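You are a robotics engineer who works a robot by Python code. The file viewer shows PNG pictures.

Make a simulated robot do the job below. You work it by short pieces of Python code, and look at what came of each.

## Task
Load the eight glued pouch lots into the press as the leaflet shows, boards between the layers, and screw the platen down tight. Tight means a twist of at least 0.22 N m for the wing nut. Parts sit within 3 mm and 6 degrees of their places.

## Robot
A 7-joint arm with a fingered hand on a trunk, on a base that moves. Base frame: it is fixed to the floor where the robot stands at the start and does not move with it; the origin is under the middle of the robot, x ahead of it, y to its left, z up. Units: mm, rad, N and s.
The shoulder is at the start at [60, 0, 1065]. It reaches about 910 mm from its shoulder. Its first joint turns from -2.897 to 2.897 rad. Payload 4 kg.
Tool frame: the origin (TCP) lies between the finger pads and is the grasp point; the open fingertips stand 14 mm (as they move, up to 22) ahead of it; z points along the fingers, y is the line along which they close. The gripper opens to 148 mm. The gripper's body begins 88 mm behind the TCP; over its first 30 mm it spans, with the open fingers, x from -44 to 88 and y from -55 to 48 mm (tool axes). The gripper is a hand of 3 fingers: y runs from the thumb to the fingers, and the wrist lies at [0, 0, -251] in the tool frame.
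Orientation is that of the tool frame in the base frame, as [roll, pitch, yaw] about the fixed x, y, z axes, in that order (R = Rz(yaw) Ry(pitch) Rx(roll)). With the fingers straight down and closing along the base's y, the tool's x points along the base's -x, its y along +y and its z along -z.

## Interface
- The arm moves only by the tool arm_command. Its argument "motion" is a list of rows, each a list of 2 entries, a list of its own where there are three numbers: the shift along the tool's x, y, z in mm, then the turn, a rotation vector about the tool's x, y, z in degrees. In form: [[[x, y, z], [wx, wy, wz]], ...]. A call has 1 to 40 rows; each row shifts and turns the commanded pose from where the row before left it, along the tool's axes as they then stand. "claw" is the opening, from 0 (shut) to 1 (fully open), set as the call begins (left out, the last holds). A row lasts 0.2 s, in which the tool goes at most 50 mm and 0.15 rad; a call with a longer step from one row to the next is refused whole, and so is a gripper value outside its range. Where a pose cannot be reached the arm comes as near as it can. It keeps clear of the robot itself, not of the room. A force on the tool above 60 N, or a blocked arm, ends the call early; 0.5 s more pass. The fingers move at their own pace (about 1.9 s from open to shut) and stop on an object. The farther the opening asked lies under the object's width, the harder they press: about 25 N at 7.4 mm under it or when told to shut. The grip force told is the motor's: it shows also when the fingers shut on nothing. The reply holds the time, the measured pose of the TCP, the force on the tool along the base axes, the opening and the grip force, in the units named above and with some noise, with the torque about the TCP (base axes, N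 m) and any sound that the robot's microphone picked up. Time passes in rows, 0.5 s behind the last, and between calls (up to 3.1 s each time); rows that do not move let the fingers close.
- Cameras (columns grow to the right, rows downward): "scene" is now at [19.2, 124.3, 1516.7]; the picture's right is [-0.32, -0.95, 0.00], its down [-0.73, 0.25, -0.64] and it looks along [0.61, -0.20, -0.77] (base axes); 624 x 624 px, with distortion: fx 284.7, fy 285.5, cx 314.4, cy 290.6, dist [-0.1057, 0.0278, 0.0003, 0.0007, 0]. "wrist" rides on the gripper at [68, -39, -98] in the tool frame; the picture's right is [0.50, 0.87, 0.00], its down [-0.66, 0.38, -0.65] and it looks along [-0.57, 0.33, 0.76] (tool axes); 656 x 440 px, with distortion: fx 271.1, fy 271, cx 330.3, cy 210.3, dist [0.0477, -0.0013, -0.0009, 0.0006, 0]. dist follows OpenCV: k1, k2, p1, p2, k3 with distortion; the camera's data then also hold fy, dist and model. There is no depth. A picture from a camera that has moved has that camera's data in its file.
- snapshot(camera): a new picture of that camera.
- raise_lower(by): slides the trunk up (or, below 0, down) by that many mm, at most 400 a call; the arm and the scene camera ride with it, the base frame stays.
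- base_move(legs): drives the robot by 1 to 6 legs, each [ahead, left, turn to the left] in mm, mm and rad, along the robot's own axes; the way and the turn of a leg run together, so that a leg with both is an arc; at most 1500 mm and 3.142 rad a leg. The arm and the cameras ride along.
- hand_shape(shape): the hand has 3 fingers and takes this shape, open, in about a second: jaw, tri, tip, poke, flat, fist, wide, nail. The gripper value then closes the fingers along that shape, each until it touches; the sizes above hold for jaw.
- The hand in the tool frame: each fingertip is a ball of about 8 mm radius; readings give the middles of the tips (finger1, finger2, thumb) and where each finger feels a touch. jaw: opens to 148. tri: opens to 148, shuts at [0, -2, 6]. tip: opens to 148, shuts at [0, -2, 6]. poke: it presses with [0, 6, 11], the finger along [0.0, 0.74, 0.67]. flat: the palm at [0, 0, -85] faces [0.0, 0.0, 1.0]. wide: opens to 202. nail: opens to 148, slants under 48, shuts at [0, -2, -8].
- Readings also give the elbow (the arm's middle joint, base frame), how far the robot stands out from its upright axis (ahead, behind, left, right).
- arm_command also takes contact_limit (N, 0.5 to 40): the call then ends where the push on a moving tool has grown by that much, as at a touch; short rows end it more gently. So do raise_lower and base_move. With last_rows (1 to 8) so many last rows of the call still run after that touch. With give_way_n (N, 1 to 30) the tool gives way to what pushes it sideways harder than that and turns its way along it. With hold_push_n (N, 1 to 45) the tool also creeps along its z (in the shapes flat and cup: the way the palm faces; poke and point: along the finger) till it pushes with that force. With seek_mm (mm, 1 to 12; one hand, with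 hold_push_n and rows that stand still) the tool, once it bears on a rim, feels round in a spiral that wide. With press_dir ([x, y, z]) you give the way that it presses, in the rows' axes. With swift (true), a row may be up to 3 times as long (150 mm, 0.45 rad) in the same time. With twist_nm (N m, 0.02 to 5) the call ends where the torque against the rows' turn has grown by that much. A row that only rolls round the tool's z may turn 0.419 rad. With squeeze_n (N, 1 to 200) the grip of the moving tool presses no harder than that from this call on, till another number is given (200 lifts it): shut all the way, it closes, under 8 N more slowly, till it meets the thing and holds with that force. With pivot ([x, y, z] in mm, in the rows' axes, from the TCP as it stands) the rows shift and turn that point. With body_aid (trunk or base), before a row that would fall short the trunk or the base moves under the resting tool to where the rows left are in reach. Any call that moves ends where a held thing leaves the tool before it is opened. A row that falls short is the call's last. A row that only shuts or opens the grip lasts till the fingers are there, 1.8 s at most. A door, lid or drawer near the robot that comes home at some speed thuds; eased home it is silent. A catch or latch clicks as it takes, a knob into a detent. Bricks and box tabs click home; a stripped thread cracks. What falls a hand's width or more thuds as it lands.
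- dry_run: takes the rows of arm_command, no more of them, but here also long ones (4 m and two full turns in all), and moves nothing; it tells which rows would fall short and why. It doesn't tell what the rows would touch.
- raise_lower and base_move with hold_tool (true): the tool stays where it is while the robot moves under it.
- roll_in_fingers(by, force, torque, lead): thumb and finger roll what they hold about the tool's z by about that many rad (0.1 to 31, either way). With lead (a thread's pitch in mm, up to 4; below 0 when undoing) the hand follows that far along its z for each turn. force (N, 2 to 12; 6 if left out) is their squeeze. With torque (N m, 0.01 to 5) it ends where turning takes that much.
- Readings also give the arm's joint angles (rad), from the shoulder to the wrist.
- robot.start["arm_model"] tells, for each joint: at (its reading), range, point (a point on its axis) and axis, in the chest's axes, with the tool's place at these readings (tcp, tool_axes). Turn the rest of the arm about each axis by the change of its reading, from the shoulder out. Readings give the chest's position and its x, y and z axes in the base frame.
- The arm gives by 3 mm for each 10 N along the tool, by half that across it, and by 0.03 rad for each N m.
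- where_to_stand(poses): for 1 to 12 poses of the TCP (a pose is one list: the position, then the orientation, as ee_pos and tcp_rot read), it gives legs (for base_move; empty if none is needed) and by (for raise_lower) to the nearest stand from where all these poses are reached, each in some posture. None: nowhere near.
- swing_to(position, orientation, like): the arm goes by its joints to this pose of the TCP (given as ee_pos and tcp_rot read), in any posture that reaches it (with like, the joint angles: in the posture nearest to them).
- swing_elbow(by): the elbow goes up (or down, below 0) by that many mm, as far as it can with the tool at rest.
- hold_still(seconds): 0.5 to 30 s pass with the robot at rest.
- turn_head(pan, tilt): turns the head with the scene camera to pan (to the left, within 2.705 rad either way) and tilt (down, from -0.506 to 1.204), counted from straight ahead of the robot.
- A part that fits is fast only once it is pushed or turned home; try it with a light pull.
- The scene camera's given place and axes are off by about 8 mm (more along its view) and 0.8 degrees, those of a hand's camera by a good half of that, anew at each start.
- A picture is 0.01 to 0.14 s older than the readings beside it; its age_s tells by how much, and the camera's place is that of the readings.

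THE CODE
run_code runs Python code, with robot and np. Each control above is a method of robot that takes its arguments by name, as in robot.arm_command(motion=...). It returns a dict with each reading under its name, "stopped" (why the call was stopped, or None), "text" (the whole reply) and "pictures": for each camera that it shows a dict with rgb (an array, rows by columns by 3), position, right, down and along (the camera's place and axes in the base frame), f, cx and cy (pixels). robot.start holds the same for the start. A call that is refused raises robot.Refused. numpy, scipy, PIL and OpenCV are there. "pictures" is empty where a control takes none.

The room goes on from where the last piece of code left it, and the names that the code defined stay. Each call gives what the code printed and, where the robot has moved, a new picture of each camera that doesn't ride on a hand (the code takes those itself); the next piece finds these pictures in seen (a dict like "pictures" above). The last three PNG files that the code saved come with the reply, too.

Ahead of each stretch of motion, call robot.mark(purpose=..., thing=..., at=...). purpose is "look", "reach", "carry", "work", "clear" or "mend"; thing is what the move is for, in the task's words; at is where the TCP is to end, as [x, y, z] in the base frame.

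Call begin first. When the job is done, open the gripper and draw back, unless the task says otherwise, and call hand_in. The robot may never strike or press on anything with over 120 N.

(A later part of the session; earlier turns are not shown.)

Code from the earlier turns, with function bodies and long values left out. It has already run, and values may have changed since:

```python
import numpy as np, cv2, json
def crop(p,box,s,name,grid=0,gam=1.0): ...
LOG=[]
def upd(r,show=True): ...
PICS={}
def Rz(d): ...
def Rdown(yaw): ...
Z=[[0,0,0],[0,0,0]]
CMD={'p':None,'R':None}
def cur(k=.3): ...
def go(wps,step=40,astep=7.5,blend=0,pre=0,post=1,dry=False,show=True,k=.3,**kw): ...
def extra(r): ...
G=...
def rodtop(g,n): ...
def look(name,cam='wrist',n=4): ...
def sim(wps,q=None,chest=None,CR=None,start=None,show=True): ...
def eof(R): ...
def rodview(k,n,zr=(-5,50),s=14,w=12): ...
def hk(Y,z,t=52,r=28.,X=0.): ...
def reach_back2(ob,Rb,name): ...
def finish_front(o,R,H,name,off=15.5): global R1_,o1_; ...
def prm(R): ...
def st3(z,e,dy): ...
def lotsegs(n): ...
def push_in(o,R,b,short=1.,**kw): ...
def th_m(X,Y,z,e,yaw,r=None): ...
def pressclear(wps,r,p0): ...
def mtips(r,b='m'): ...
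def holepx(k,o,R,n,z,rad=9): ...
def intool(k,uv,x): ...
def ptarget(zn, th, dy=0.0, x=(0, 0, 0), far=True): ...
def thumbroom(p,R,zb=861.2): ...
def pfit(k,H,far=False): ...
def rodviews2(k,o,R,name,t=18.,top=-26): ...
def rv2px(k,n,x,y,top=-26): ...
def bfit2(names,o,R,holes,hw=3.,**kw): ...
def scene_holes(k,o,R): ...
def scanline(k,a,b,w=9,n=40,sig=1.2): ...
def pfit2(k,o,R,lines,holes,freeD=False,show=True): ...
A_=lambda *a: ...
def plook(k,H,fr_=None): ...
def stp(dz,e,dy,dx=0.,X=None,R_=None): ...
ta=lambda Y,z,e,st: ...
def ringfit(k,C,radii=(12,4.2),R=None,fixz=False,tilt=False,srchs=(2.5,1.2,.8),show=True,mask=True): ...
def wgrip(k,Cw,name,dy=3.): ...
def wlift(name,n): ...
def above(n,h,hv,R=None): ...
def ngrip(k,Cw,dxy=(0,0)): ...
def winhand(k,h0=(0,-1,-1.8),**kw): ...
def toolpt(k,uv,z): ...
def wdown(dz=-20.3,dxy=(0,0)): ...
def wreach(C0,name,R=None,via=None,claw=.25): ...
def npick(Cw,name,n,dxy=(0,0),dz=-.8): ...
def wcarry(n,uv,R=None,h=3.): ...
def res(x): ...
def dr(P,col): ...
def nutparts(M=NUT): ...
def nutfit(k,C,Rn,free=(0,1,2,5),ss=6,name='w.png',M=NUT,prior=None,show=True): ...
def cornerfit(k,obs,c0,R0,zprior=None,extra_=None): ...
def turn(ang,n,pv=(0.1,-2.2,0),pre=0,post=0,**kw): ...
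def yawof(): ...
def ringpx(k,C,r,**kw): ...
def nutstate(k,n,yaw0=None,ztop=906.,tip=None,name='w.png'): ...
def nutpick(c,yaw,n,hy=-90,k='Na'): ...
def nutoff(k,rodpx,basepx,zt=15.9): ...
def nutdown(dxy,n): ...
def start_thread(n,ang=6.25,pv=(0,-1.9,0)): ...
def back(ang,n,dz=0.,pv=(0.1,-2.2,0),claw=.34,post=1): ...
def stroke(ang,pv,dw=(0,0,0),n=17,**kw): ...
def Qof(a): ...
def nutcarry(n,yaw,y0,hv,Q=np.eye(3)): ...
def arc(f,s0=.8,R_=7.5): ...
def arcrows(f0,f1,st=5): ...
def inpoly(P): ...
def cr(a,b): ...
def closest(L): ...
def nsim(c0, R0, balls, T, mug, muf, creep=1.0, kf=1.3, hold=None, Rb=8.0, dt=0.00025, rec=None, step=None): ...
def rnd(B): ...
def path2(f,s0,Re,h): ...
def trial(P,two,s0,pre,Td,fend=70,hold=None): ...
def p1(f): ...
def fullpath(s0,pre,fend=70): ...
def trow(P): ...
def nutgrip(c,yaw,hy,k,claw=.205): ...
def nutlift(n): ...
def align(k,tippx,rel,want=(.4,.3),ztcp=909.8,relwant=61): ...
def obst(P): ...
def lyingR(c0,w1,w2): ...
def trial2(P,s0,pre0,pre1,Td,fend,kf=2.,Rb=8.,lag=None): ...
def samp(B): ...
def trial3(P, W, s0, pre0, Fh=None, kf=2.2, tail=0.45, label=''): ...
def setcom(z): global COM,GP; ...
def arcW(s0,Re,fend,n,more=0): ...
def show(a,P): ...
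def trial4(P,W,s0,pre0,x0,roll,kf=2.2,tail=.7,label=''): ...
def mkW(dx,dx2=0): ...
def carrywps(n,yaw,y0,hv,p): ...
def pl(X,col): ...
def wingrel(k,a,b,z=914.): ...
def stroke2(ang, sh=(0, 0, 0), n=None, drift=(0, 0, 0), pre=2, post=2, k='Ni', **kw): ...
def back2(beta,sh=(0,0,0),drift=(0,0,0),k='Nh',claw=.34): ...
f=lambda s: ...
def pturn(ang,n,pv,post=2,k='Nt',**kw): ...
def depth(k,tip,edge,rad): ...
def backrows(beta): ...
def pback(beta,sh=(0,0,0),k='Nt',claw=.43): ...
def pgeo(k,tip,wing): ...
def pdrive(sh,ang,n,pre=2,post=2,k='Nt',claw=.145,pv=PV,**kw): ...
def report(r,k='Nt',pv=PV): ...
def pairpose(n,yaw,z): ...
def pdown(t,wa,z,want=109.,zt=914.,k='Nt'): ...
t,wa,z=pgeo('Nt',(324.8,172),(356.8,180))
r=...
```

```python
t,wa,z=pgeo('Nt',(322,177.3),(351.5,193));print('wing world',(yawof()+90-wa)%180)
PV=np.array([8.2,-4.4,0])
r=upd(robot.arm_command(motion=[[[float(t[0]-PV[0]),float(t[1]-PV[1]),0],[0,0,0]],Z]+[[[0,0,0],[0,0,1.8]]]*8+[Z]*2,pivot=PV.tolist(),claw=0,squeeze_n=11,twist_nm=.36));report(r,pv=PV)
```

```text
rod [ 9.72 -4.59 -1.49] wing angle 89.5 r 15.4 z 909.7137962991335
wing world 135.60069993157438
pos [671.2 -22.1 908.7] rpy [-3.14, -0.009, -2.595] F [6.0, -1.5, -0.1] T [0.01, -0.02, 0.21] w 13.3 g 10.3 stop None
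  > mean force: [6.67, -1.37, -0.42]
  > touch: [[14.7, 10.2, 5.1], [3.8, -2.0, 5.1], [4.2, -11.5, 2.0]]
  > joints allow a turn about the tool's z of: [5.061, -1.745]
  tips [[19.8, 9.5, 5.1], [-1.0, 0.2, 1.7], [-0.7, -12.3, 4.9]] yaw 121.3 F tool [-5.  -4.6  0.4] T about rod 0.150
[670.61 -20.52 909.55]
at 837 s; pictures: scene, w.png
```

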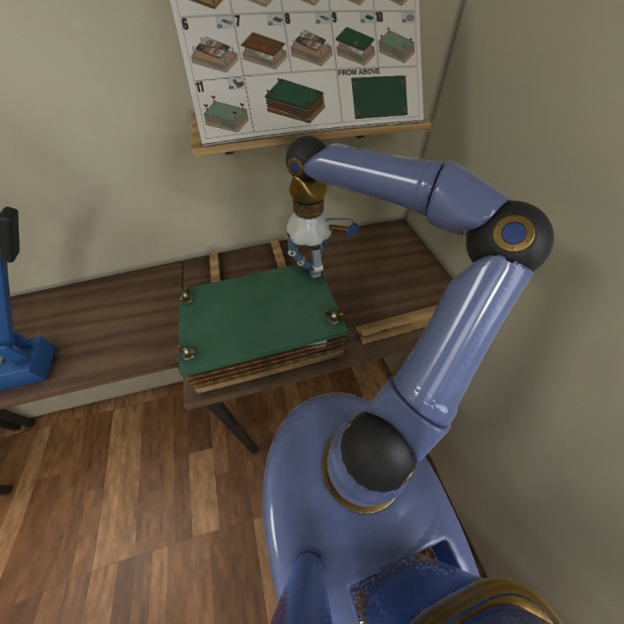

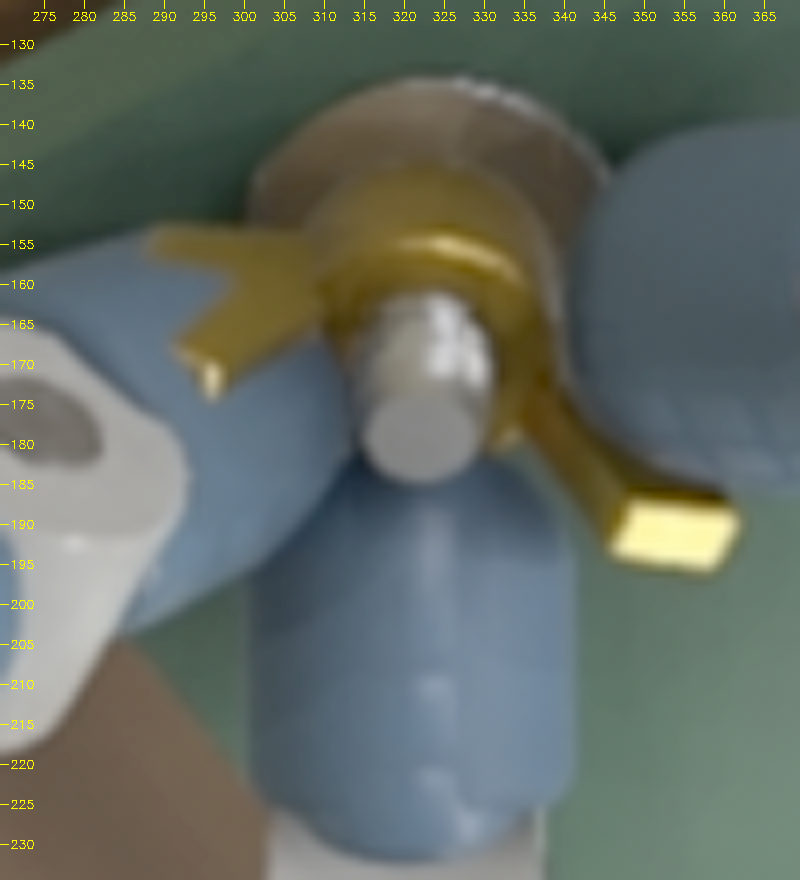

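```python
t,wa,z=pgeo('Nt',(322.2,179.3),(354,191.3));print('wing world',(yawof()+90-wa)%180)
r=upd(robot.arm_command(motion=[[[0,0,0],[0,0,3.6]]]*38+[Z]*2,pivot=[8.6,-4.4,0],twist_nm=.16));report(r,pv=t)
```

```text
rod [ 9.18 -4.18 -2.08] wing angle 81.0 r 15.4 z 909.1244467475144
wing world 130.3464313753778
pos [674.8 -26.4 909.3] rpy [-3.138, -0.012, -3.053] F [4.6, -1.2, -0.5] T [0.0, 0.09, 0.29] w 12.7 g 11.2 stop stopped in row 9: the torque grew by the amount asked; the commanded pose is now the measured one
  > touch: [[17.2, 10.2, 6.5], [2.7, -0.9, 6.2], [5.5, -12.3, 1.1]]
  > joints allow a turn about the tool's z of: [4.538, -2.269]
  > stopped in row 9: the torque grew by the amount asked; the commanded pose is now the measured one
  tips [[21.6, 8.5, 6.4], [1.1, 0.4, 1.6], [0.3, -10.1, 4.8]] yaw 95.1 F tool [-4.5 -1.6  0.5] T about rod 0.257
[674.25 -25.03 909.61]
at 839 s; pictures: scene, w.png
```

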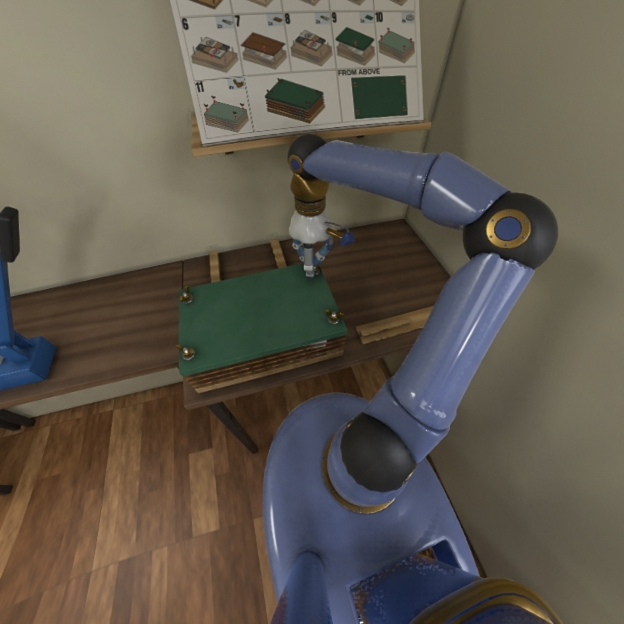

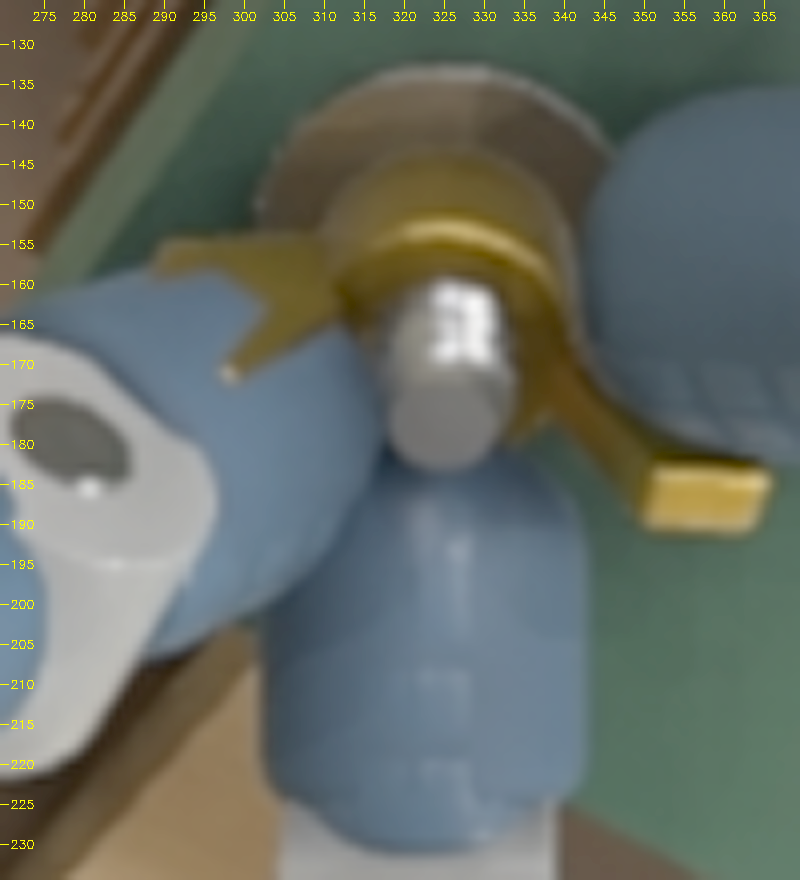

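```python
t,wa,z=pgeo('Nt',(325.2,177.3),(358,187));print('wing world',(yawof()+90-wa)%180,depth('Nt',(325.2,177.3),152.4,7.7),depth('Nt',(325.2,177.3),132.6,12))
for i,l in enumerate(LOG):
    p=l['ee_pos']
    if i>=232 and p[2]<930 and p[2]>900 and 'joint angles' in l:
        n=min(('FR','BR','BL','FL'),key=lambda n:np.linalg.norm(rodtop(G,n)[:2]-p[:2]))
        if np.linalg.norm(rodtop(G,n)[:2]-p[:2])<15 and i<322: print(i,n,'z %.1f'%p[2],'yaw %.0f'%((np.degrees(l['tcp_rot'][2])-90)%360),'q7 %.2f'%l['joint angles'][6],'w',l['width'],'Tz',l['wrist_torque'][2],(l['stopped'] or '')[:38])
```

```text
rod [10.57 -3.42 -1.75] wing angle 75.9 r 15.3 z 909.4547835412698
wing world 109.24998839228668 8.55 19.7
234 FR z 929.6 yaw 112 q7 -2.70 w 12.5 Tz -0.03 
235 FR z 924.3 yaw 112 q7 -2.69 w 12.5 Tz 0.0 
236 FR z 917.0 yaw 112 q7 -2.69 w 12.9 Tz -0.04 
237 FR z 912.4 yaw 112 q7 -2.69 w 13.6 Tz 0.02 
238 FR z 910.9 yaw 157 q7 2.03 w 12.9 Tz 0.02 
239 FR z 910.0 yaw 111 q7 2.83 w 14.4 Tz 0.02 
240 FR z 911.9 yaw 110 q7 2.93 w 13.9 Tz 0.02 
241 FR z 910.8 yaw 112 q7 -2.43 w 49.9 Tz -0.01 
242 FR z 911.7 yaw 133 q7 -2.76 w 49.9 Tz 0.02 
243 FR z 911.8 yaw 117 q7 2.87 w 10.1 Tz 0.04 
244 FR z 911.9 yaw 139 q7 -2.85 w 49.2 Tz 0.0 
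245 FR z 910.5 yaw 120 q7 2.83 w 12.5 Tz 0.06 
246 FR z 910.9 yaw 121 q7 2.83 w 44.0 Tz -0.01 
254 BL z 913.0 yaw 178 q7 -2.63 w 13.9 Tz 0.01 stopped in row 9: the force on the too
255 BL z 910.5 yaw 180 q7 3.03 w 13.3 Tz 0.03 
256 BL z 912.6 yaw 180 q7 3.01 w 13.1 Tz 0.04 
257 BL z 911.0 yaw 180 q7 -2.71 w 50.0 Tz -0.01 
258 BL z 912.4 yaw 196 q7 -2.96 w 50.0 Tz -0.05 
259 BL z 911.3 yaw 182 q7 2.97 w 12.9 Tz 0.0 
260 BL z 909.4 yaw 195 q7 -2.96 w 50.4 Tz -0.04 
261 BL z 911.2 yaw 183 q7 2.97 w 16.4 Tz 0.02 
262 BL z 910.3 yaw 183 q7 2.96 w 43.6 Tz 0.01 
278 BR z 928.4 yaw 200 q7 -2.75 w 9.9 Tz 0.02 
279 BR z 914.4 yaw 200 q7 -2.74 w 11.0 Tz 0.0 stopped in row 8: the force on the too
280 BR z 911.3 yaw 202 q7 2.83 w 10.5 Tz 0.04 
281 BR z 913.5 yaw 201 q7 2.85 w 10.9 Tz 0.08 
282 BR z 912.3 yaw 212 q7 -2.83 w 50.3 Tz -0.01 
283 BR z 909.5 yaw 200 q7 2.87 w 13.1 Tz 0.06 
284 BR z 909.4 yaw 158 q7 -1.94 w 50.3 Tz -0.03 
285 BR z 911.0 yaw 149 q7 -1.81 w 50.3 Tz -0.02 
286 BR z 910.9 yaw 200 q7 2.89 w 7.6 Tz 0.04 
287 BR z 908.8 yaw 200 q7 2.89 w 44.5 Tz -0.03 
306 FL z 913.9 yaw 248 q7 -2.75 w 12.3 Tz 0.0 stopped in row 9: the force on the too
307 FL z 912.0 yaw 252 q7 2.81 w 12.8 Tz 0.06 
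308 FL z 911.5 yaw 252 q7 2.84 w 12.1 Tz 0.04 
309 FL z 912.7 yaw 202 q7 -1.88 w 50.0 Tz 0.0 
310 FL z 907.8 yaw 258 q7 2.78 w 13.3 Tz 0.05 
311 FL z 910.6 yaw 257 q7 -2.77 w 49.3 Tz -0.01 
312 FL z 909.0 yaw 258 q7 2.77 w 6.2 Tz 0.05 
313 FL z 910.5 yaw 259 q7 -2.78 w 50.9 Tz -0.01 
314 FL z 909.4 yaw 13 q7 0.83 w 10.6 Tz 0.03 
315 FL z 912.6 yaw 14 q7 0.80 w 20.5 Tz -0.01 
316 FL z 912.8 yaw 14 q7 0.80 w 17.0 Tz 0.0 
317 FL z 912.6 yaw 14 q7 0.80 w 38.4 Tz 0.0 
318 FL z 912.7 yaw 14 q7 0.80 w 21.5 Tz -0.02 
319 FL z 913.5 yaw 254 q7 2.79 w 20.7 Tz 0.08 
320 FL z 914.8 yaw 269 q7 -2.93 w 63.5 Tz 0.0 
321 FL z 913.6 yaw 38 q7 0.38 w 21.3 Tz 0.18 stopped in row 32: the torque grew by
at 839 s; pictures: none, as the robot has not moved
```

```python
robot.mark(purpose='clear',thing='wing nut',at=[672,-23,933])
r=upd(robot.arm_command(motion=[[[0,0,0],[0,0,-7.]],[[0,0,-2],[0,0,-7.]],[[0,0,-10],[0,0,0.]],[[0,0,-12],[0,0,0.]]],pivot=[9.5,-4,0],claw=.26));CMD['p']=None;extra(r);print(r['fingertips'],yawof())
look('BR1',n=10);crop(PICS['BR1'],(270,105,370,215),8,'a.png',5,gam=.6);print(PICS['BR1']['tcp'])
p,R=cur(0);y0=yawof();P1,R1=pairpose('FR',77,934.)
wps=[((p+P1)/2+[0,0,4],Rdown((y0+77)/2)),(P1,R1)]
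q1=sim(wps+[pairpose('FR',77-a,911) for a in range(0,241,60)])
robot.mark(purpose='reach',thing='wing nut',at=pairpose('FR',77,910.5)[0].round(1).tolist())
r=go(wps,step=30,astep=8.4,blend=1,k=0,post=1)
look('Nt',n=10);crop(PICS['Nt'],(270,105,370,215),8,'w.png',5,gam=.6);print(PICS['Nt']['tcp'],r['joint angles'])
```

```text
pos [673.  -24.4 934.8] rpy [3.14, -0.011, -2.819] F [-0.1, -0.2, 0.1] T [-0.03, 0.0, -0.01] w 39.9 g 0.1 stop None
  > joints allow a turn about the tool's z of: [4.712, -1.92]
[[29.1, 16.1, 6.3], [-22.2, 12.9, 6.0], [0.6, -25.7, 6.7]] 108.5
[672.15 -23.48 934.26]
[602. -23. 938.] clear 21 ledge err 0.0 q [-1.64 -0.6  -1.23  1.95 -0.57  1.44 -1.07] elbow [ 316. -177. 1199.]
[533. -24. 934.] clear 90 rods err 0.0 q [-1.31 -0.64 -0.92  2.15 -0.5   1.43 -0.77] elbow [ 250. -185. 1197.]
[533. -24. 911.] clear 67 rods err 0.3 q [-1.32 -0.64 -0.96  2.21 -0.52  1.36 -0.76] elbow [ 252. -185. 1197.]
[530. -33. 911.] clear 67 rods err 0.0 q [-1.   -0.46 -0.85  2.21 -0.35  1.26  0.02] elbow [ 224. -120. 1228.]
[521. -35. 911.] clear 67 rods err 0.0 q [-0.7  -0.38 -0.65  2.24 -0.24  1.22  0.92] elbow [ 208.  -79. 1238.]
[515. -28. 911.] clear 67 rods err 0.0 q [-0.45 -0.35 -0.44  2.25 -0.16  1.21  1.88] elbow [ 200.  -50. 1242.]
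[517. -19. 911.] clear 67 rods err 0.0 q [-0.24 -0.32 -0.25  2.25 -0.08  1.2   2.87] elbow [ 203.  -25. 1246.]
pos [531.7 -22.5 932.7] rpy [-3.138, 0.003, 2.918] F [0.7, -0.1, 0.0] T [-0.03, -0.02, 0.0] w 38.3 g 0.1 stop None
  true [530.96 -21.99 932.08] err [-1.77  1.51 -1.92] [-0.29 -0.22  0.23] rows 7
  > joints allow a turn about the tool's z of: [4.363, -2.793]
[530.96 -21.99 932.08] [-1.307, -0.639, -0.92, 2.159, -0.506, 1.424, -0.773]
at 842 s; pictures: scene, a.png, w.png
```

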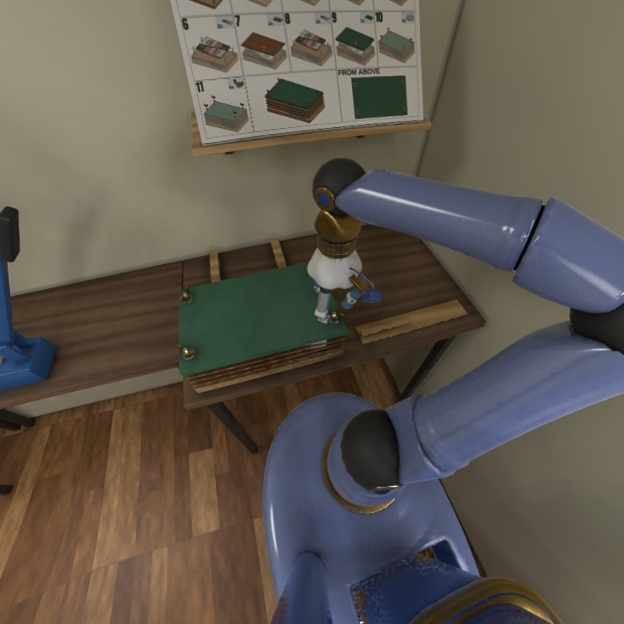

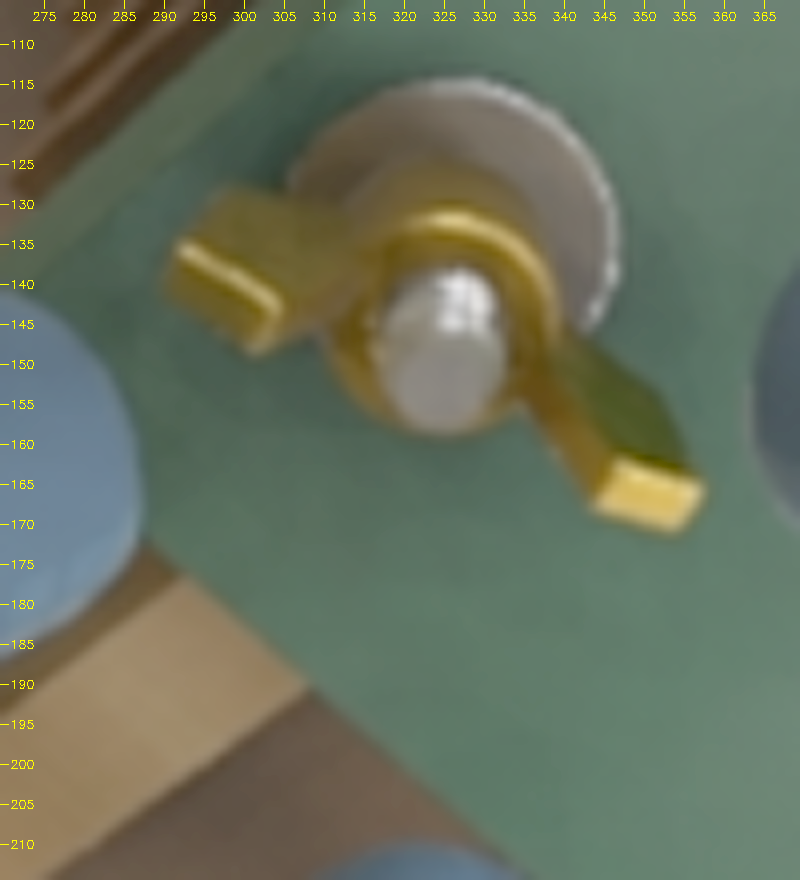

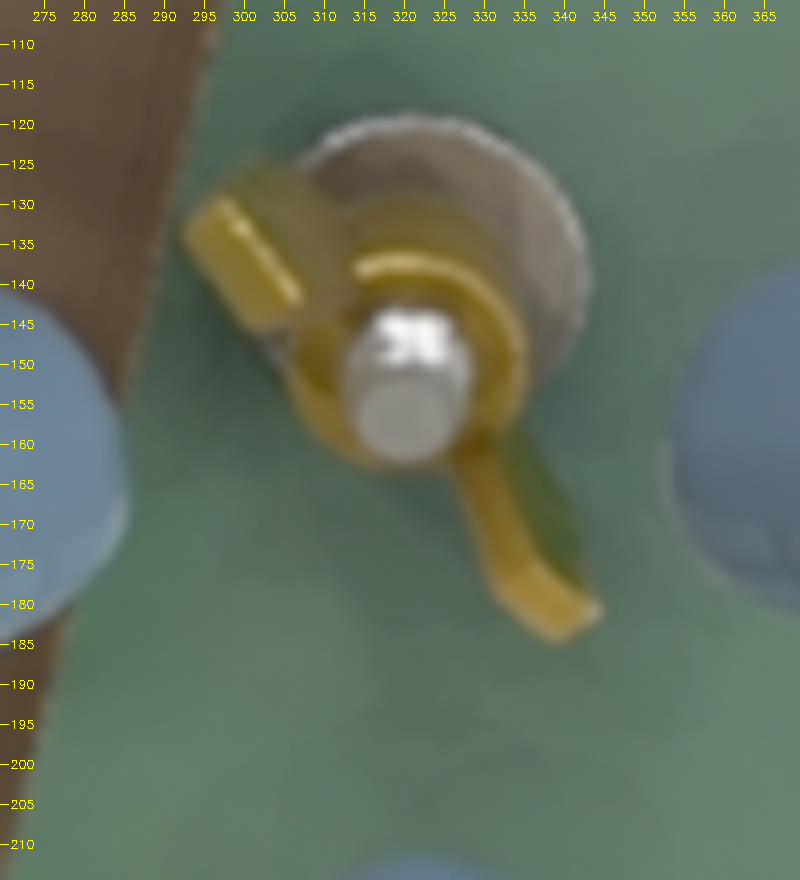

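```python
t,wa,z=pgeo('BR1',(324.4,153.2),(350.3,166.5));print('BR world',(108.5+90-wa)%180,depth('BR1',(324.4,153.2),131.5,7.7))
t,wa,z=pgeo('Nt',(320.2,156.8),(338,179.8));print('FR world',(yawof()+90-wa)%180,depth('Nt',(320.2,156.8),136.7,7.7),depth('Nt',(320.2,156.8),118.8,12))
r=pdown(t,wa,z,want=112.,zt=911.5)
```

```text
rod [ 8.47 -3.08 23.33] wing angle 87.3 r 15.3 z 934.5291567543572
BR world 111.20047926236622 9.05
rod [ 6.65 -4.52 21.19] wing angle 114.8 r 16.1 z 932.3879008696949
FR world 52.386437679756256 6.95 19.15
pos [535.2 -24.  912.2] rpy [-3.139, 0.004, 2.874] F [0.2, -0.9, 0.2] T [0.02, 0.0, -0.02] w 38.3 g 0.0 stop None
  > joints allow a turn about the tool's z of: [4.363, -2.967]
[[23.7, 12.9, 6.5], [-22.8, 12.9, 5.4], [0.4, -27.5, 5.9]] None 74.7
[532.94 -23.44 912.04]
at 843 s; pictures: scene, w.png
```

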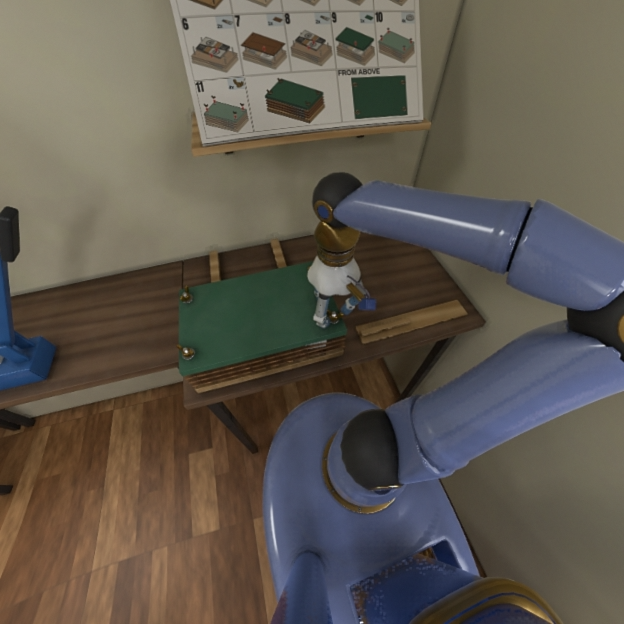

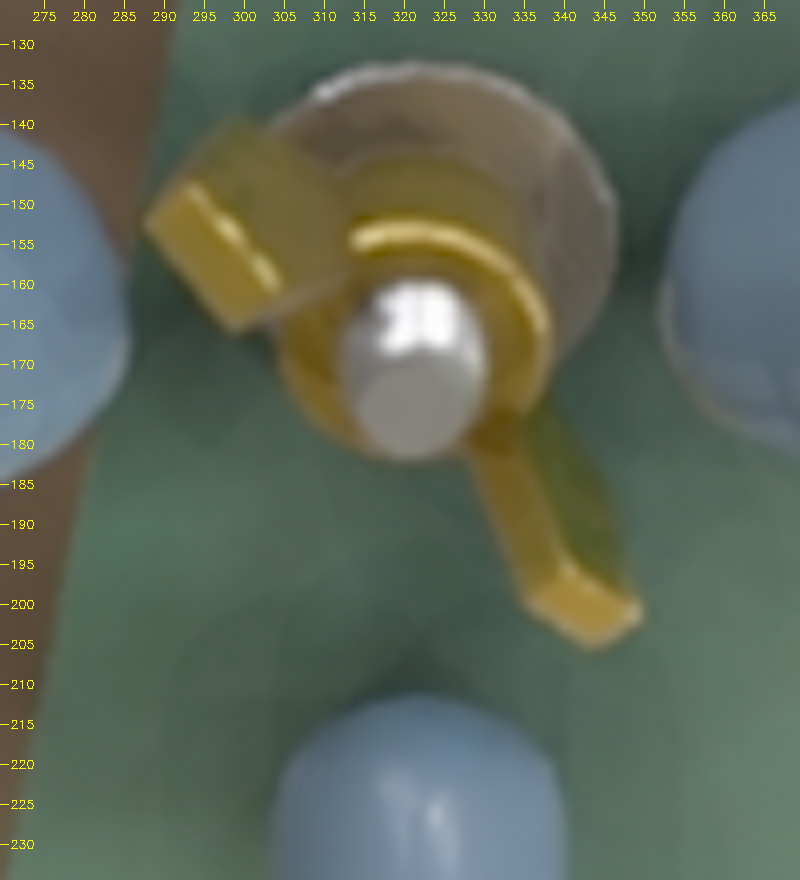

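```python
t,wa,z=pgeo('Nt',(321,176),(342.3,200.6));print('FR world',(yawof()+90-wa)%180,depth('Nt',(321,176),153,7.7),depth('Nt',(321,176),132.3,12))
robot.mark(purpose='work',thing='wing nut',at=pairpose('FR',-168,911.5)[0].round(1).tolist())
r=pdrive([t[0]-PV[0],t[1]-PV[1],z-911.5],243,29,pre=1,post=1,pv=PV,twist_nm=.2)
```

```text
rod [ 8.66 -4.59  0.92] wing angle 112.8 r 16.4 z 912.1190668756401
FR world 51.890087467994945 7.2 19.3
pos [519.2 -19.3 910.9] rpy [-3.138, -0.001, -1.373] F [-2.1, 2.7, 0.6] T [-0.01, 0.0, 0.05] w 20.7 g 0.1 stop None
  > touch: [-, -, [6.9, -18.6, 3.3]]
  > joints allow a turn about the tool's z of: [0.175, -6.283]
  tips [[15.8, 8.8, 5.5], [-16.3, 9.8, 6.1], [0.1, -17.0, 6.8]] q [-0.206, -0.307, -0.227, 2.246, -0.075, 1.192, 2.96] yaw 74.7 -> -168.7 F tool [-3.1  1.5 -0.6] T about rod 0.049
[518.85 -18.85 911.81]
at 850 s; pictures: scene, w.png
```

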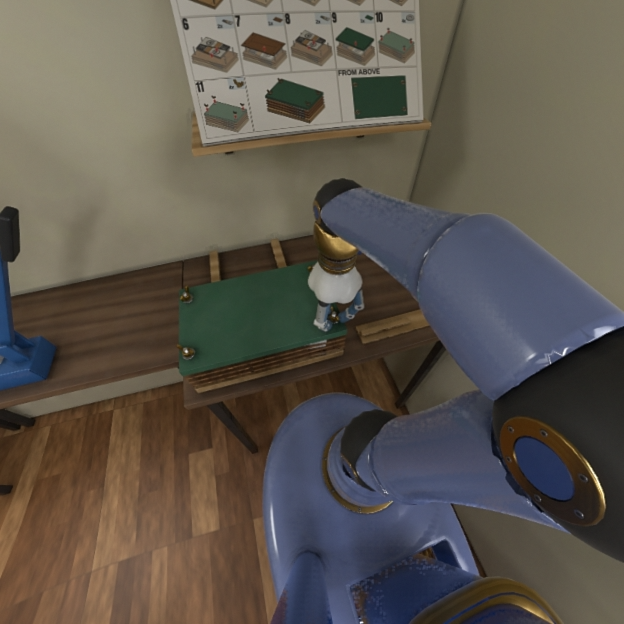

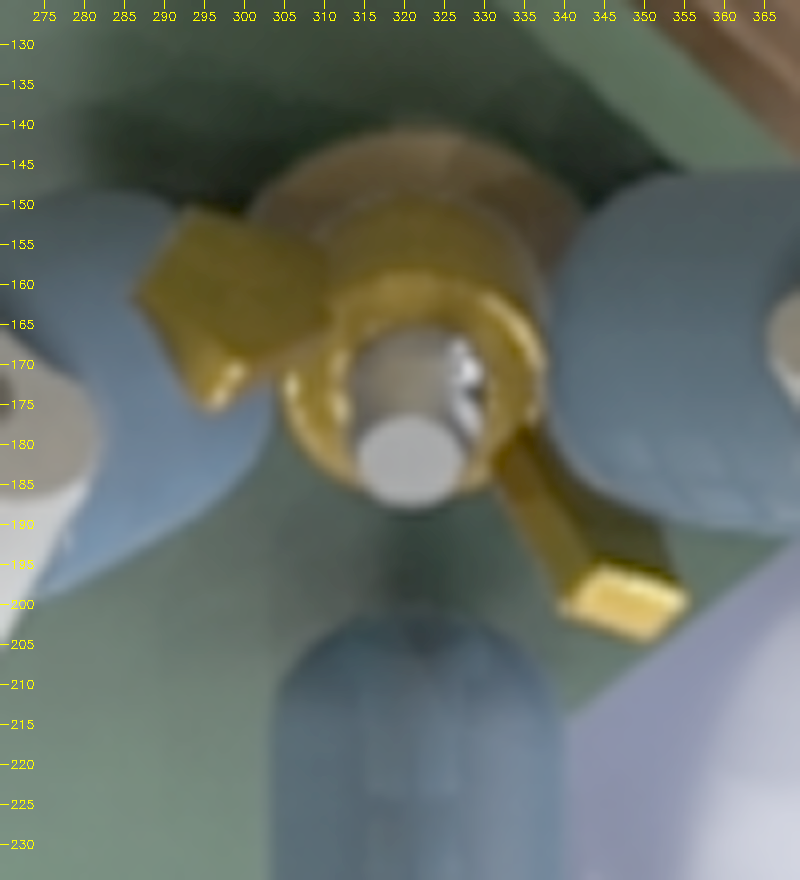

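```python
t,wa,z=pgeo('Nt',(320.7,182.1),(347.6,200));print('FR world',(yawof()+90-wa)%180,depth('Nt',(320.7,182.1),158.5,7.7),depth('Nt',(320.7,182.1),140.6,12))
beta=360+112-wa;tx=robot.dry_run(motion=backrows(beta))['text'];print(beta,tx[:100])
tn=Rz(beta-360)@np.r_[t[:2]+[-1.,.5],0];sh=tn-PV;print(sh)
if tx.startswith('every'): r=pback(beta,(sh[0],sh[1],0))
```

```text
rod [ 6.09 -3.35  0.16] wing angle 96.3 r 15.7 z 911.3552400102266
FR world 4.98403025932933 8.0 17.3
375.68403025932935 every row is in reach
fingertips at the last pose, as now bent (base frame): [[519.0, -38.0, 906.0],
[-2.52  3.03  0.  ]
pos [515.  -19.3 911.5] rpy [-3.14, -0.002, -1.095] F [0.2, 0.1, 0.6] T [0.01, -0.01, 0.0] w 62.8 g 0.2 stop None
  > joints allow a turn about the tool's z of: [6.283, -0.698]
[-1.74, -1.131, -0.883, 2.258, -0.792, 1.744, -2.531] -152.7 [[34.4, 20.4, 6.0], [-34.1, 18.9, 5.9], [0.4, -39.8, 5.9]]
[515.65 -19.02 910.07]
at 855 s; pictures: scene, w.png
```

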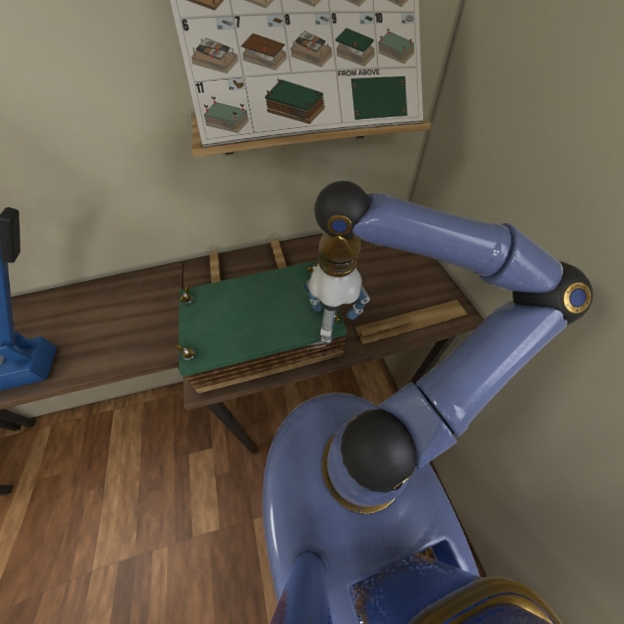

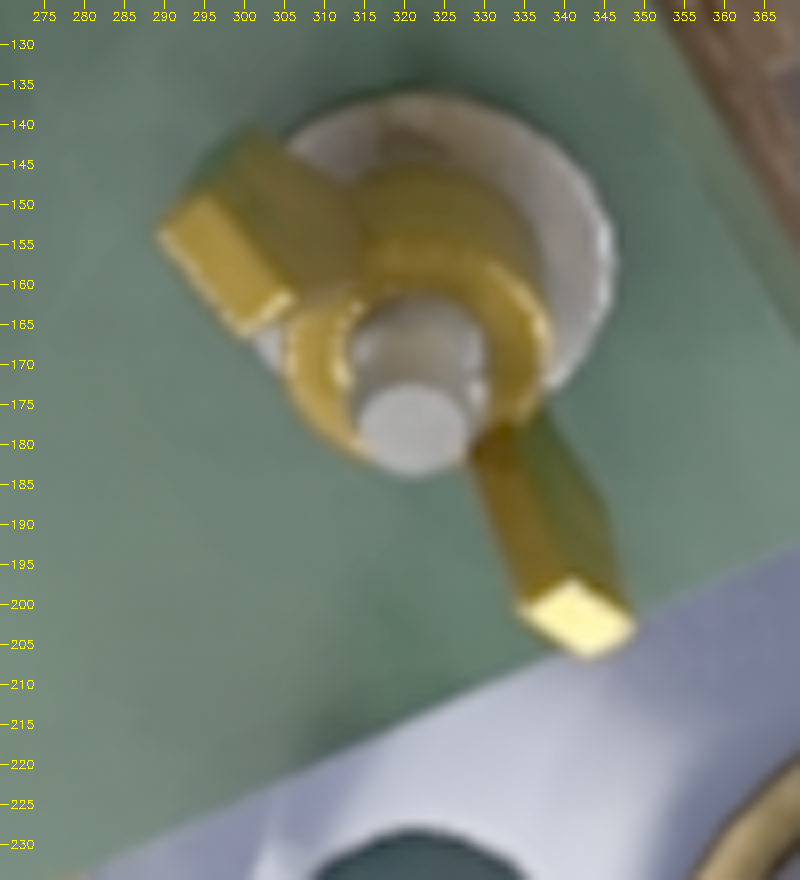

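```python
t,wa,z=pgeo('Nt',(321.2,178.2),(341.7,202));print('FR world',(yawof()+90-wa)%180,depth('Nt',(321.2,178.2),154.5,7.7))
r=pdrive([t[0]-PV[0],t[1]-PV[1],z-910.8],36*7.5,36,pre=2,post=1,pv=PV,twist_nm=.18)
```

```text
rod [ 8.46 -4.35 -0.42] wing angle 113.0 r 15.7 z 910.7833837114285
FR world 4.31942220428914 7.75
pos [518.2 -32.4 912.5] rpy [3.138, -0.004, 0.478] F [-0.2, -0.4, 0.4] T [0.03, 0.01, 0.09] w 21.9 g 0.0 stop None
  > touch: [[10.9, 10.3, 5.6], -, [5.9, -19.8, 3.3]]
  > joints allow a turn about the tool's z of: [1.92, -5.236]
  tips [[18.7, 9.9, 6.2], [-16.2, 8.7, 6.1], [0.3, -18.9, 5.8]] q [-0.508, -0.353, -0.497, 2.25, -0.18, 1.208, 1.196] yaw -152.7 -> -62.6 F tool [-0.4  0.3 -0.4] T about rod 0.091
[518.96 -31.51 910.79]
at 864 s; pictures: scene, w.png
```

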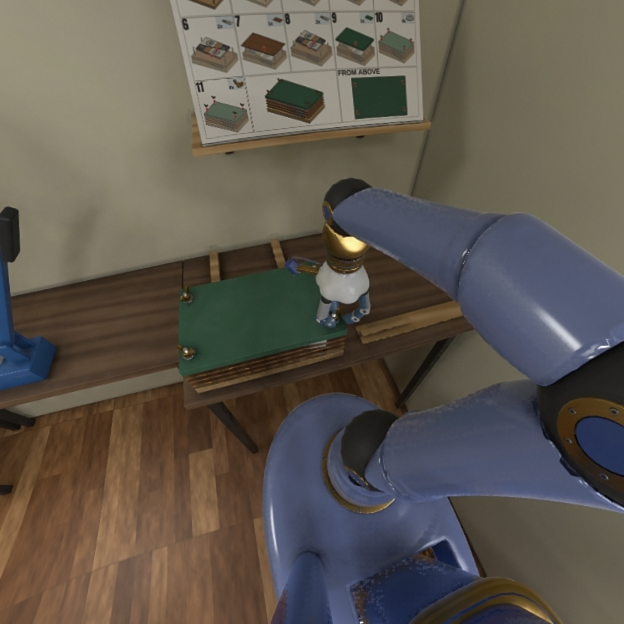

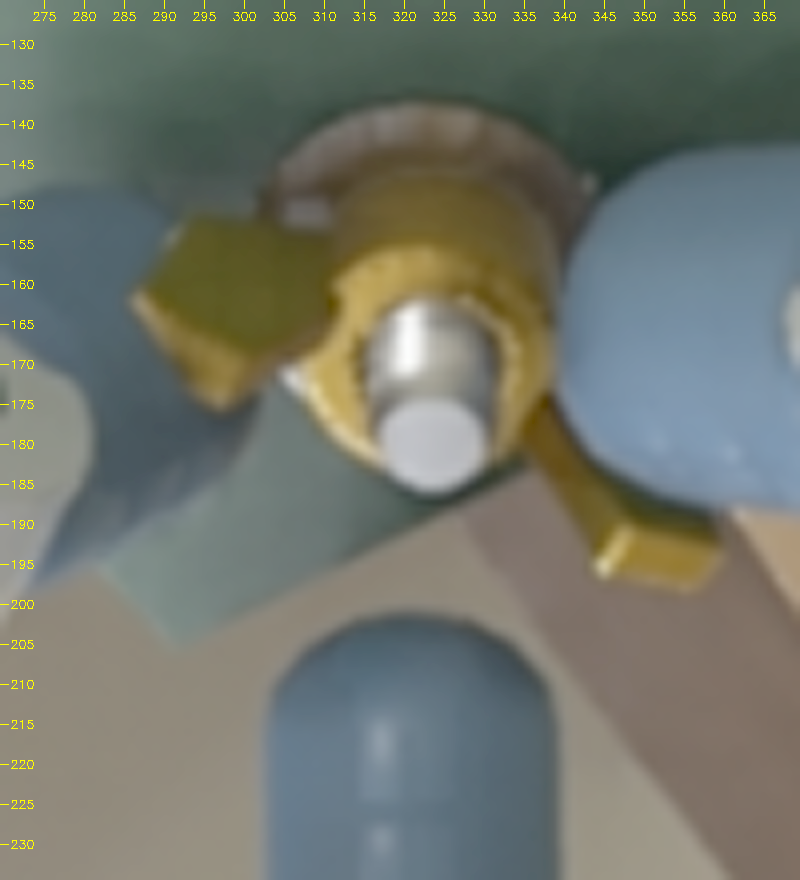

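```python
t,wa,z=pgeo('Nt',(323.6,180.1),(352,194.2));print('FR world',(yawof()+90-wa)%180,depth('Nt',(323.6,180.1),155.2,7.7),depth('Nt',(323.6,180.1),137.2,12))
r=upd(robot.arm_command(motion=[[[0,0,0],[0,0,4.5]]]*20+[Z],pivot=[8,-4,0],twist_nm=.12));report(r,pv=t)
```

```text
rod [ 7.55 -2.63  0.44] wing angle 87.6 r 14.9 z 911.6433723354851
FR world 119.80346881598871 9.05 18.55
pos [515.9 -20.2 910.2] rpy [-3.139, -0.007, -1.091] F [3.0, -1.7, -0.5] T [-0.05, -0.01, 0.12] w 22.4 g 0.1 stop None
  > touch: [[11.0, 10.4, 6.5], -, [5.1, -21.5, 2.6]]
  > joints allow a turn about the tool's z of: [0.349, -6.283]
  tips [[17.8, 8.8, 5.9], [-16.2, 8.7, 6.1], [0.2, -18.4, 5.7]] yaw -152.5 F tool [ 2.9 -1.9  0.5] T about rod 0.113
[516.19 -19.37 911.64]
at 868 s; pictures: scene, w.png
```

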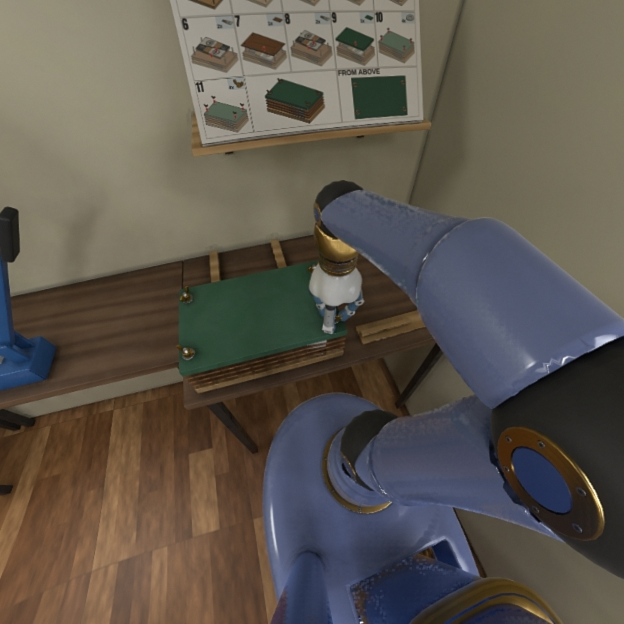

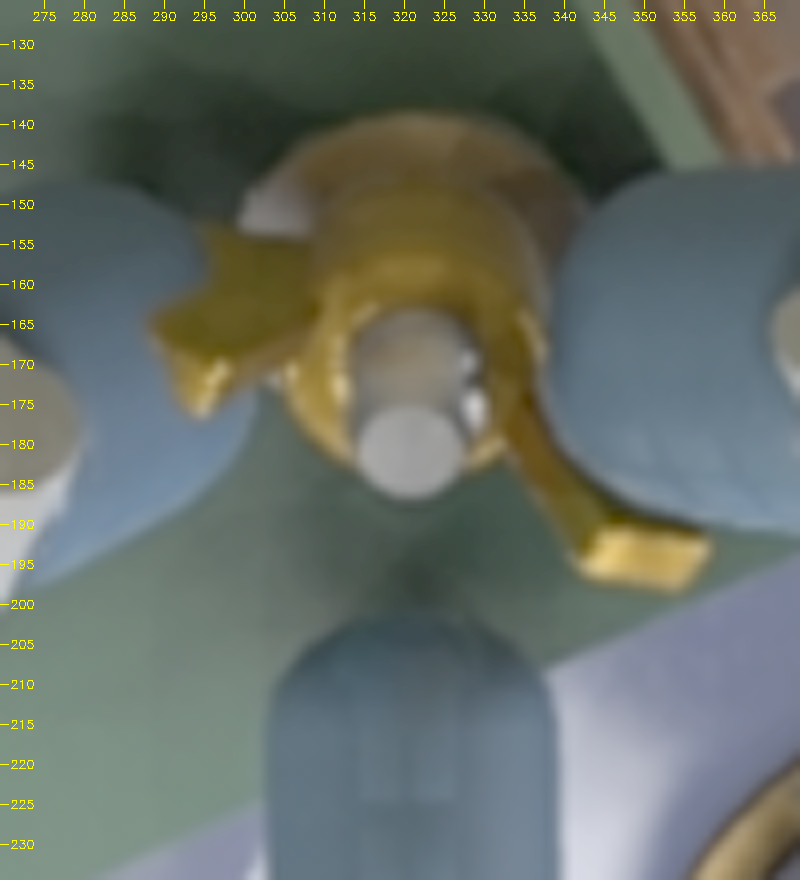

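```python
t,wa,z=pgeo('Nt',(320.8,181),(350,194.3));print('FR world',(yawof()+90-wa)%180,depth('Nt',(320.8,181),156,7.7),depth('Nt',(320.8,181),138.3,12))
beta=360+110-wa;tx=robot.dry_run(motion=backrows(beta))['text'];print(beta,tx[:100])
tn=Rz(beta-360)@np.r_[t[:2]+[1.,-.5],0];sh=tn-PV;print(sh)
if tx.startswith('every'): r=pback(beta,(sh[0],sh[1],0))
```

```text
rod [ 6.93 -3.74 -0.28] wing angle 85.4 r 15.0 z 910.9205934875895
FR world 32.05444031824385 9.15 18.4
384.55444031824385 every row is in reach
fingertips at the last pose, as now bent (base frame): [[524.0, -37.0, 906.0],
[0.77 3.84 0.  ]
pos [515.4 -21.8 911.7] rpy [-3.137, -0.004, -0.667] F [-0.3, -0.4, -0.1] T [0.03, -0.01, -0.03] w 64.5 g 0.0 stop None
  > joints allow a turn about the tool's z of: [6.283, -0.175]
[-1.763, -1.178, -0.866, 2.262, -0.81, 1.785, -2.93] -128.2 [[35.7, 19.8, 4.9], [-33.1, 19.8, 6.1], [-0.2, -39.8, 5.8]]
[514.17 -23.13 911.8 ]
at 873 s; pictures: scene, w.png
```

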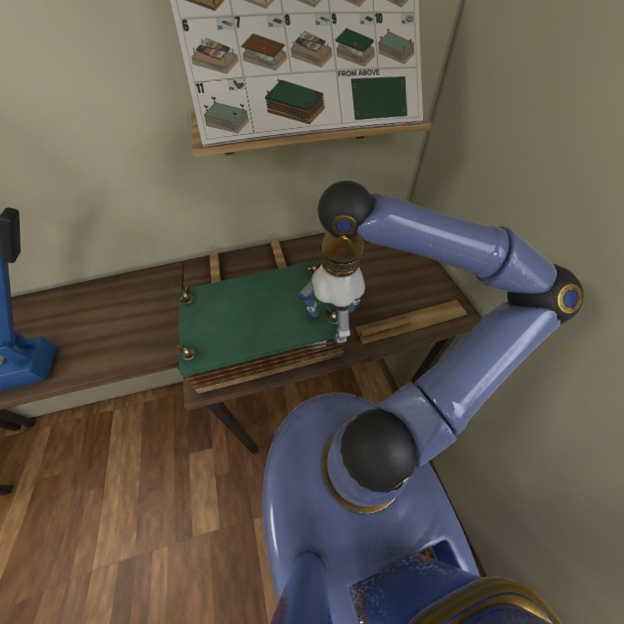

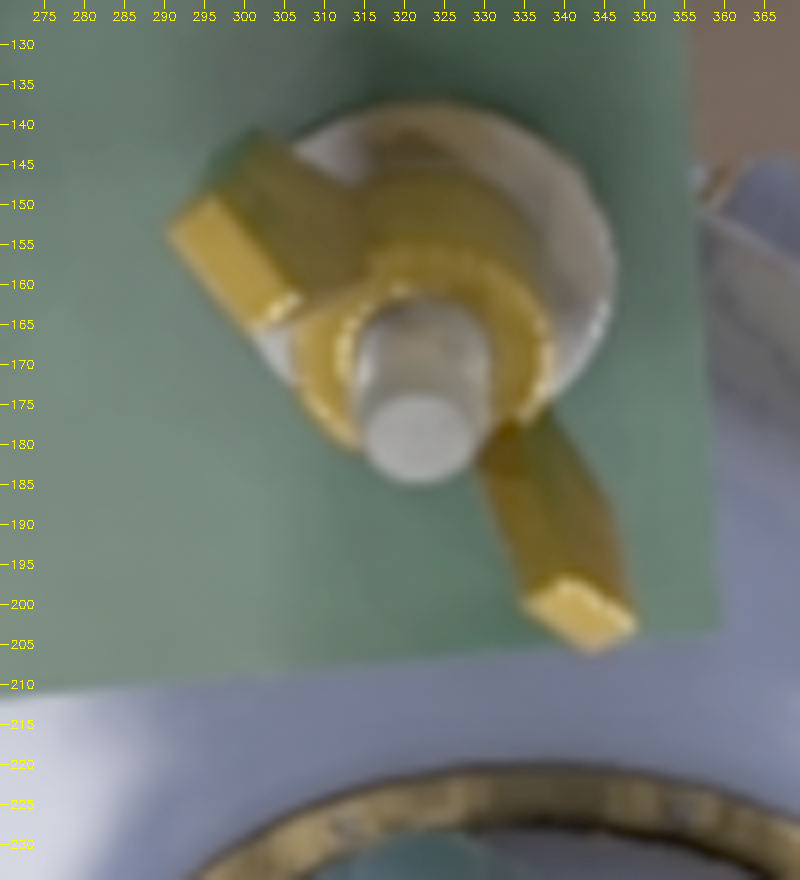

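```python
t,wa,z=pgeo('Nt',(322,179.3),(341.8,201.3));print('FR world',(yawof()+90-wa)%180,depth('Nt',(322,179.3),154.3,7.7),depth('Nt',(322,179.3),137.2,12))
r=pdrive([t[0]-PV[0],t[1]-PV[1],z-910.5],126,17,pre=2,post=1,pv=PV,twist_nm=.2)
```

```text
rod [ 7.51 -3.45  0.55] wing angle 111.5 r 14.9 z 911.7490940449178
FR world 30.2655750915838 9.2 17.95
pos [527.5 -15.7 911.5] rpy [-3.138, 0.002, -2.475] F [2.7, -0.5, 1.5] T [-0.07, 0.01, 0.12] w 21.2 g 3.4 stop stopped in row 19: the torque grew by the amount asked; the commanded pose is now the measured one
  > touch: [[12.4, 8.7, 6.8], -, [5.2, -17.7, 1.0]]
  > joints allow a turn about the tool's z of: [5.236, -2.094]
  > stopped in row 19: the torque grew by the amount asked; the commanded pose is now the measured one
  tips [[18.8, 8.6, 5.9], [-11.7, 7.0, 4.2], [0.0, -16.5, 4.8]] q [-1.361, -0.679, -0.946, 2.229, -0.548, 1.382, -1.588] yaw -128.2 -> 128.2 F tool [-1.8 -2.1 -1.5] T about rod 0.095
[527.24 -16.36 911.68]
at 878 s; pictures: scene, w.png
```

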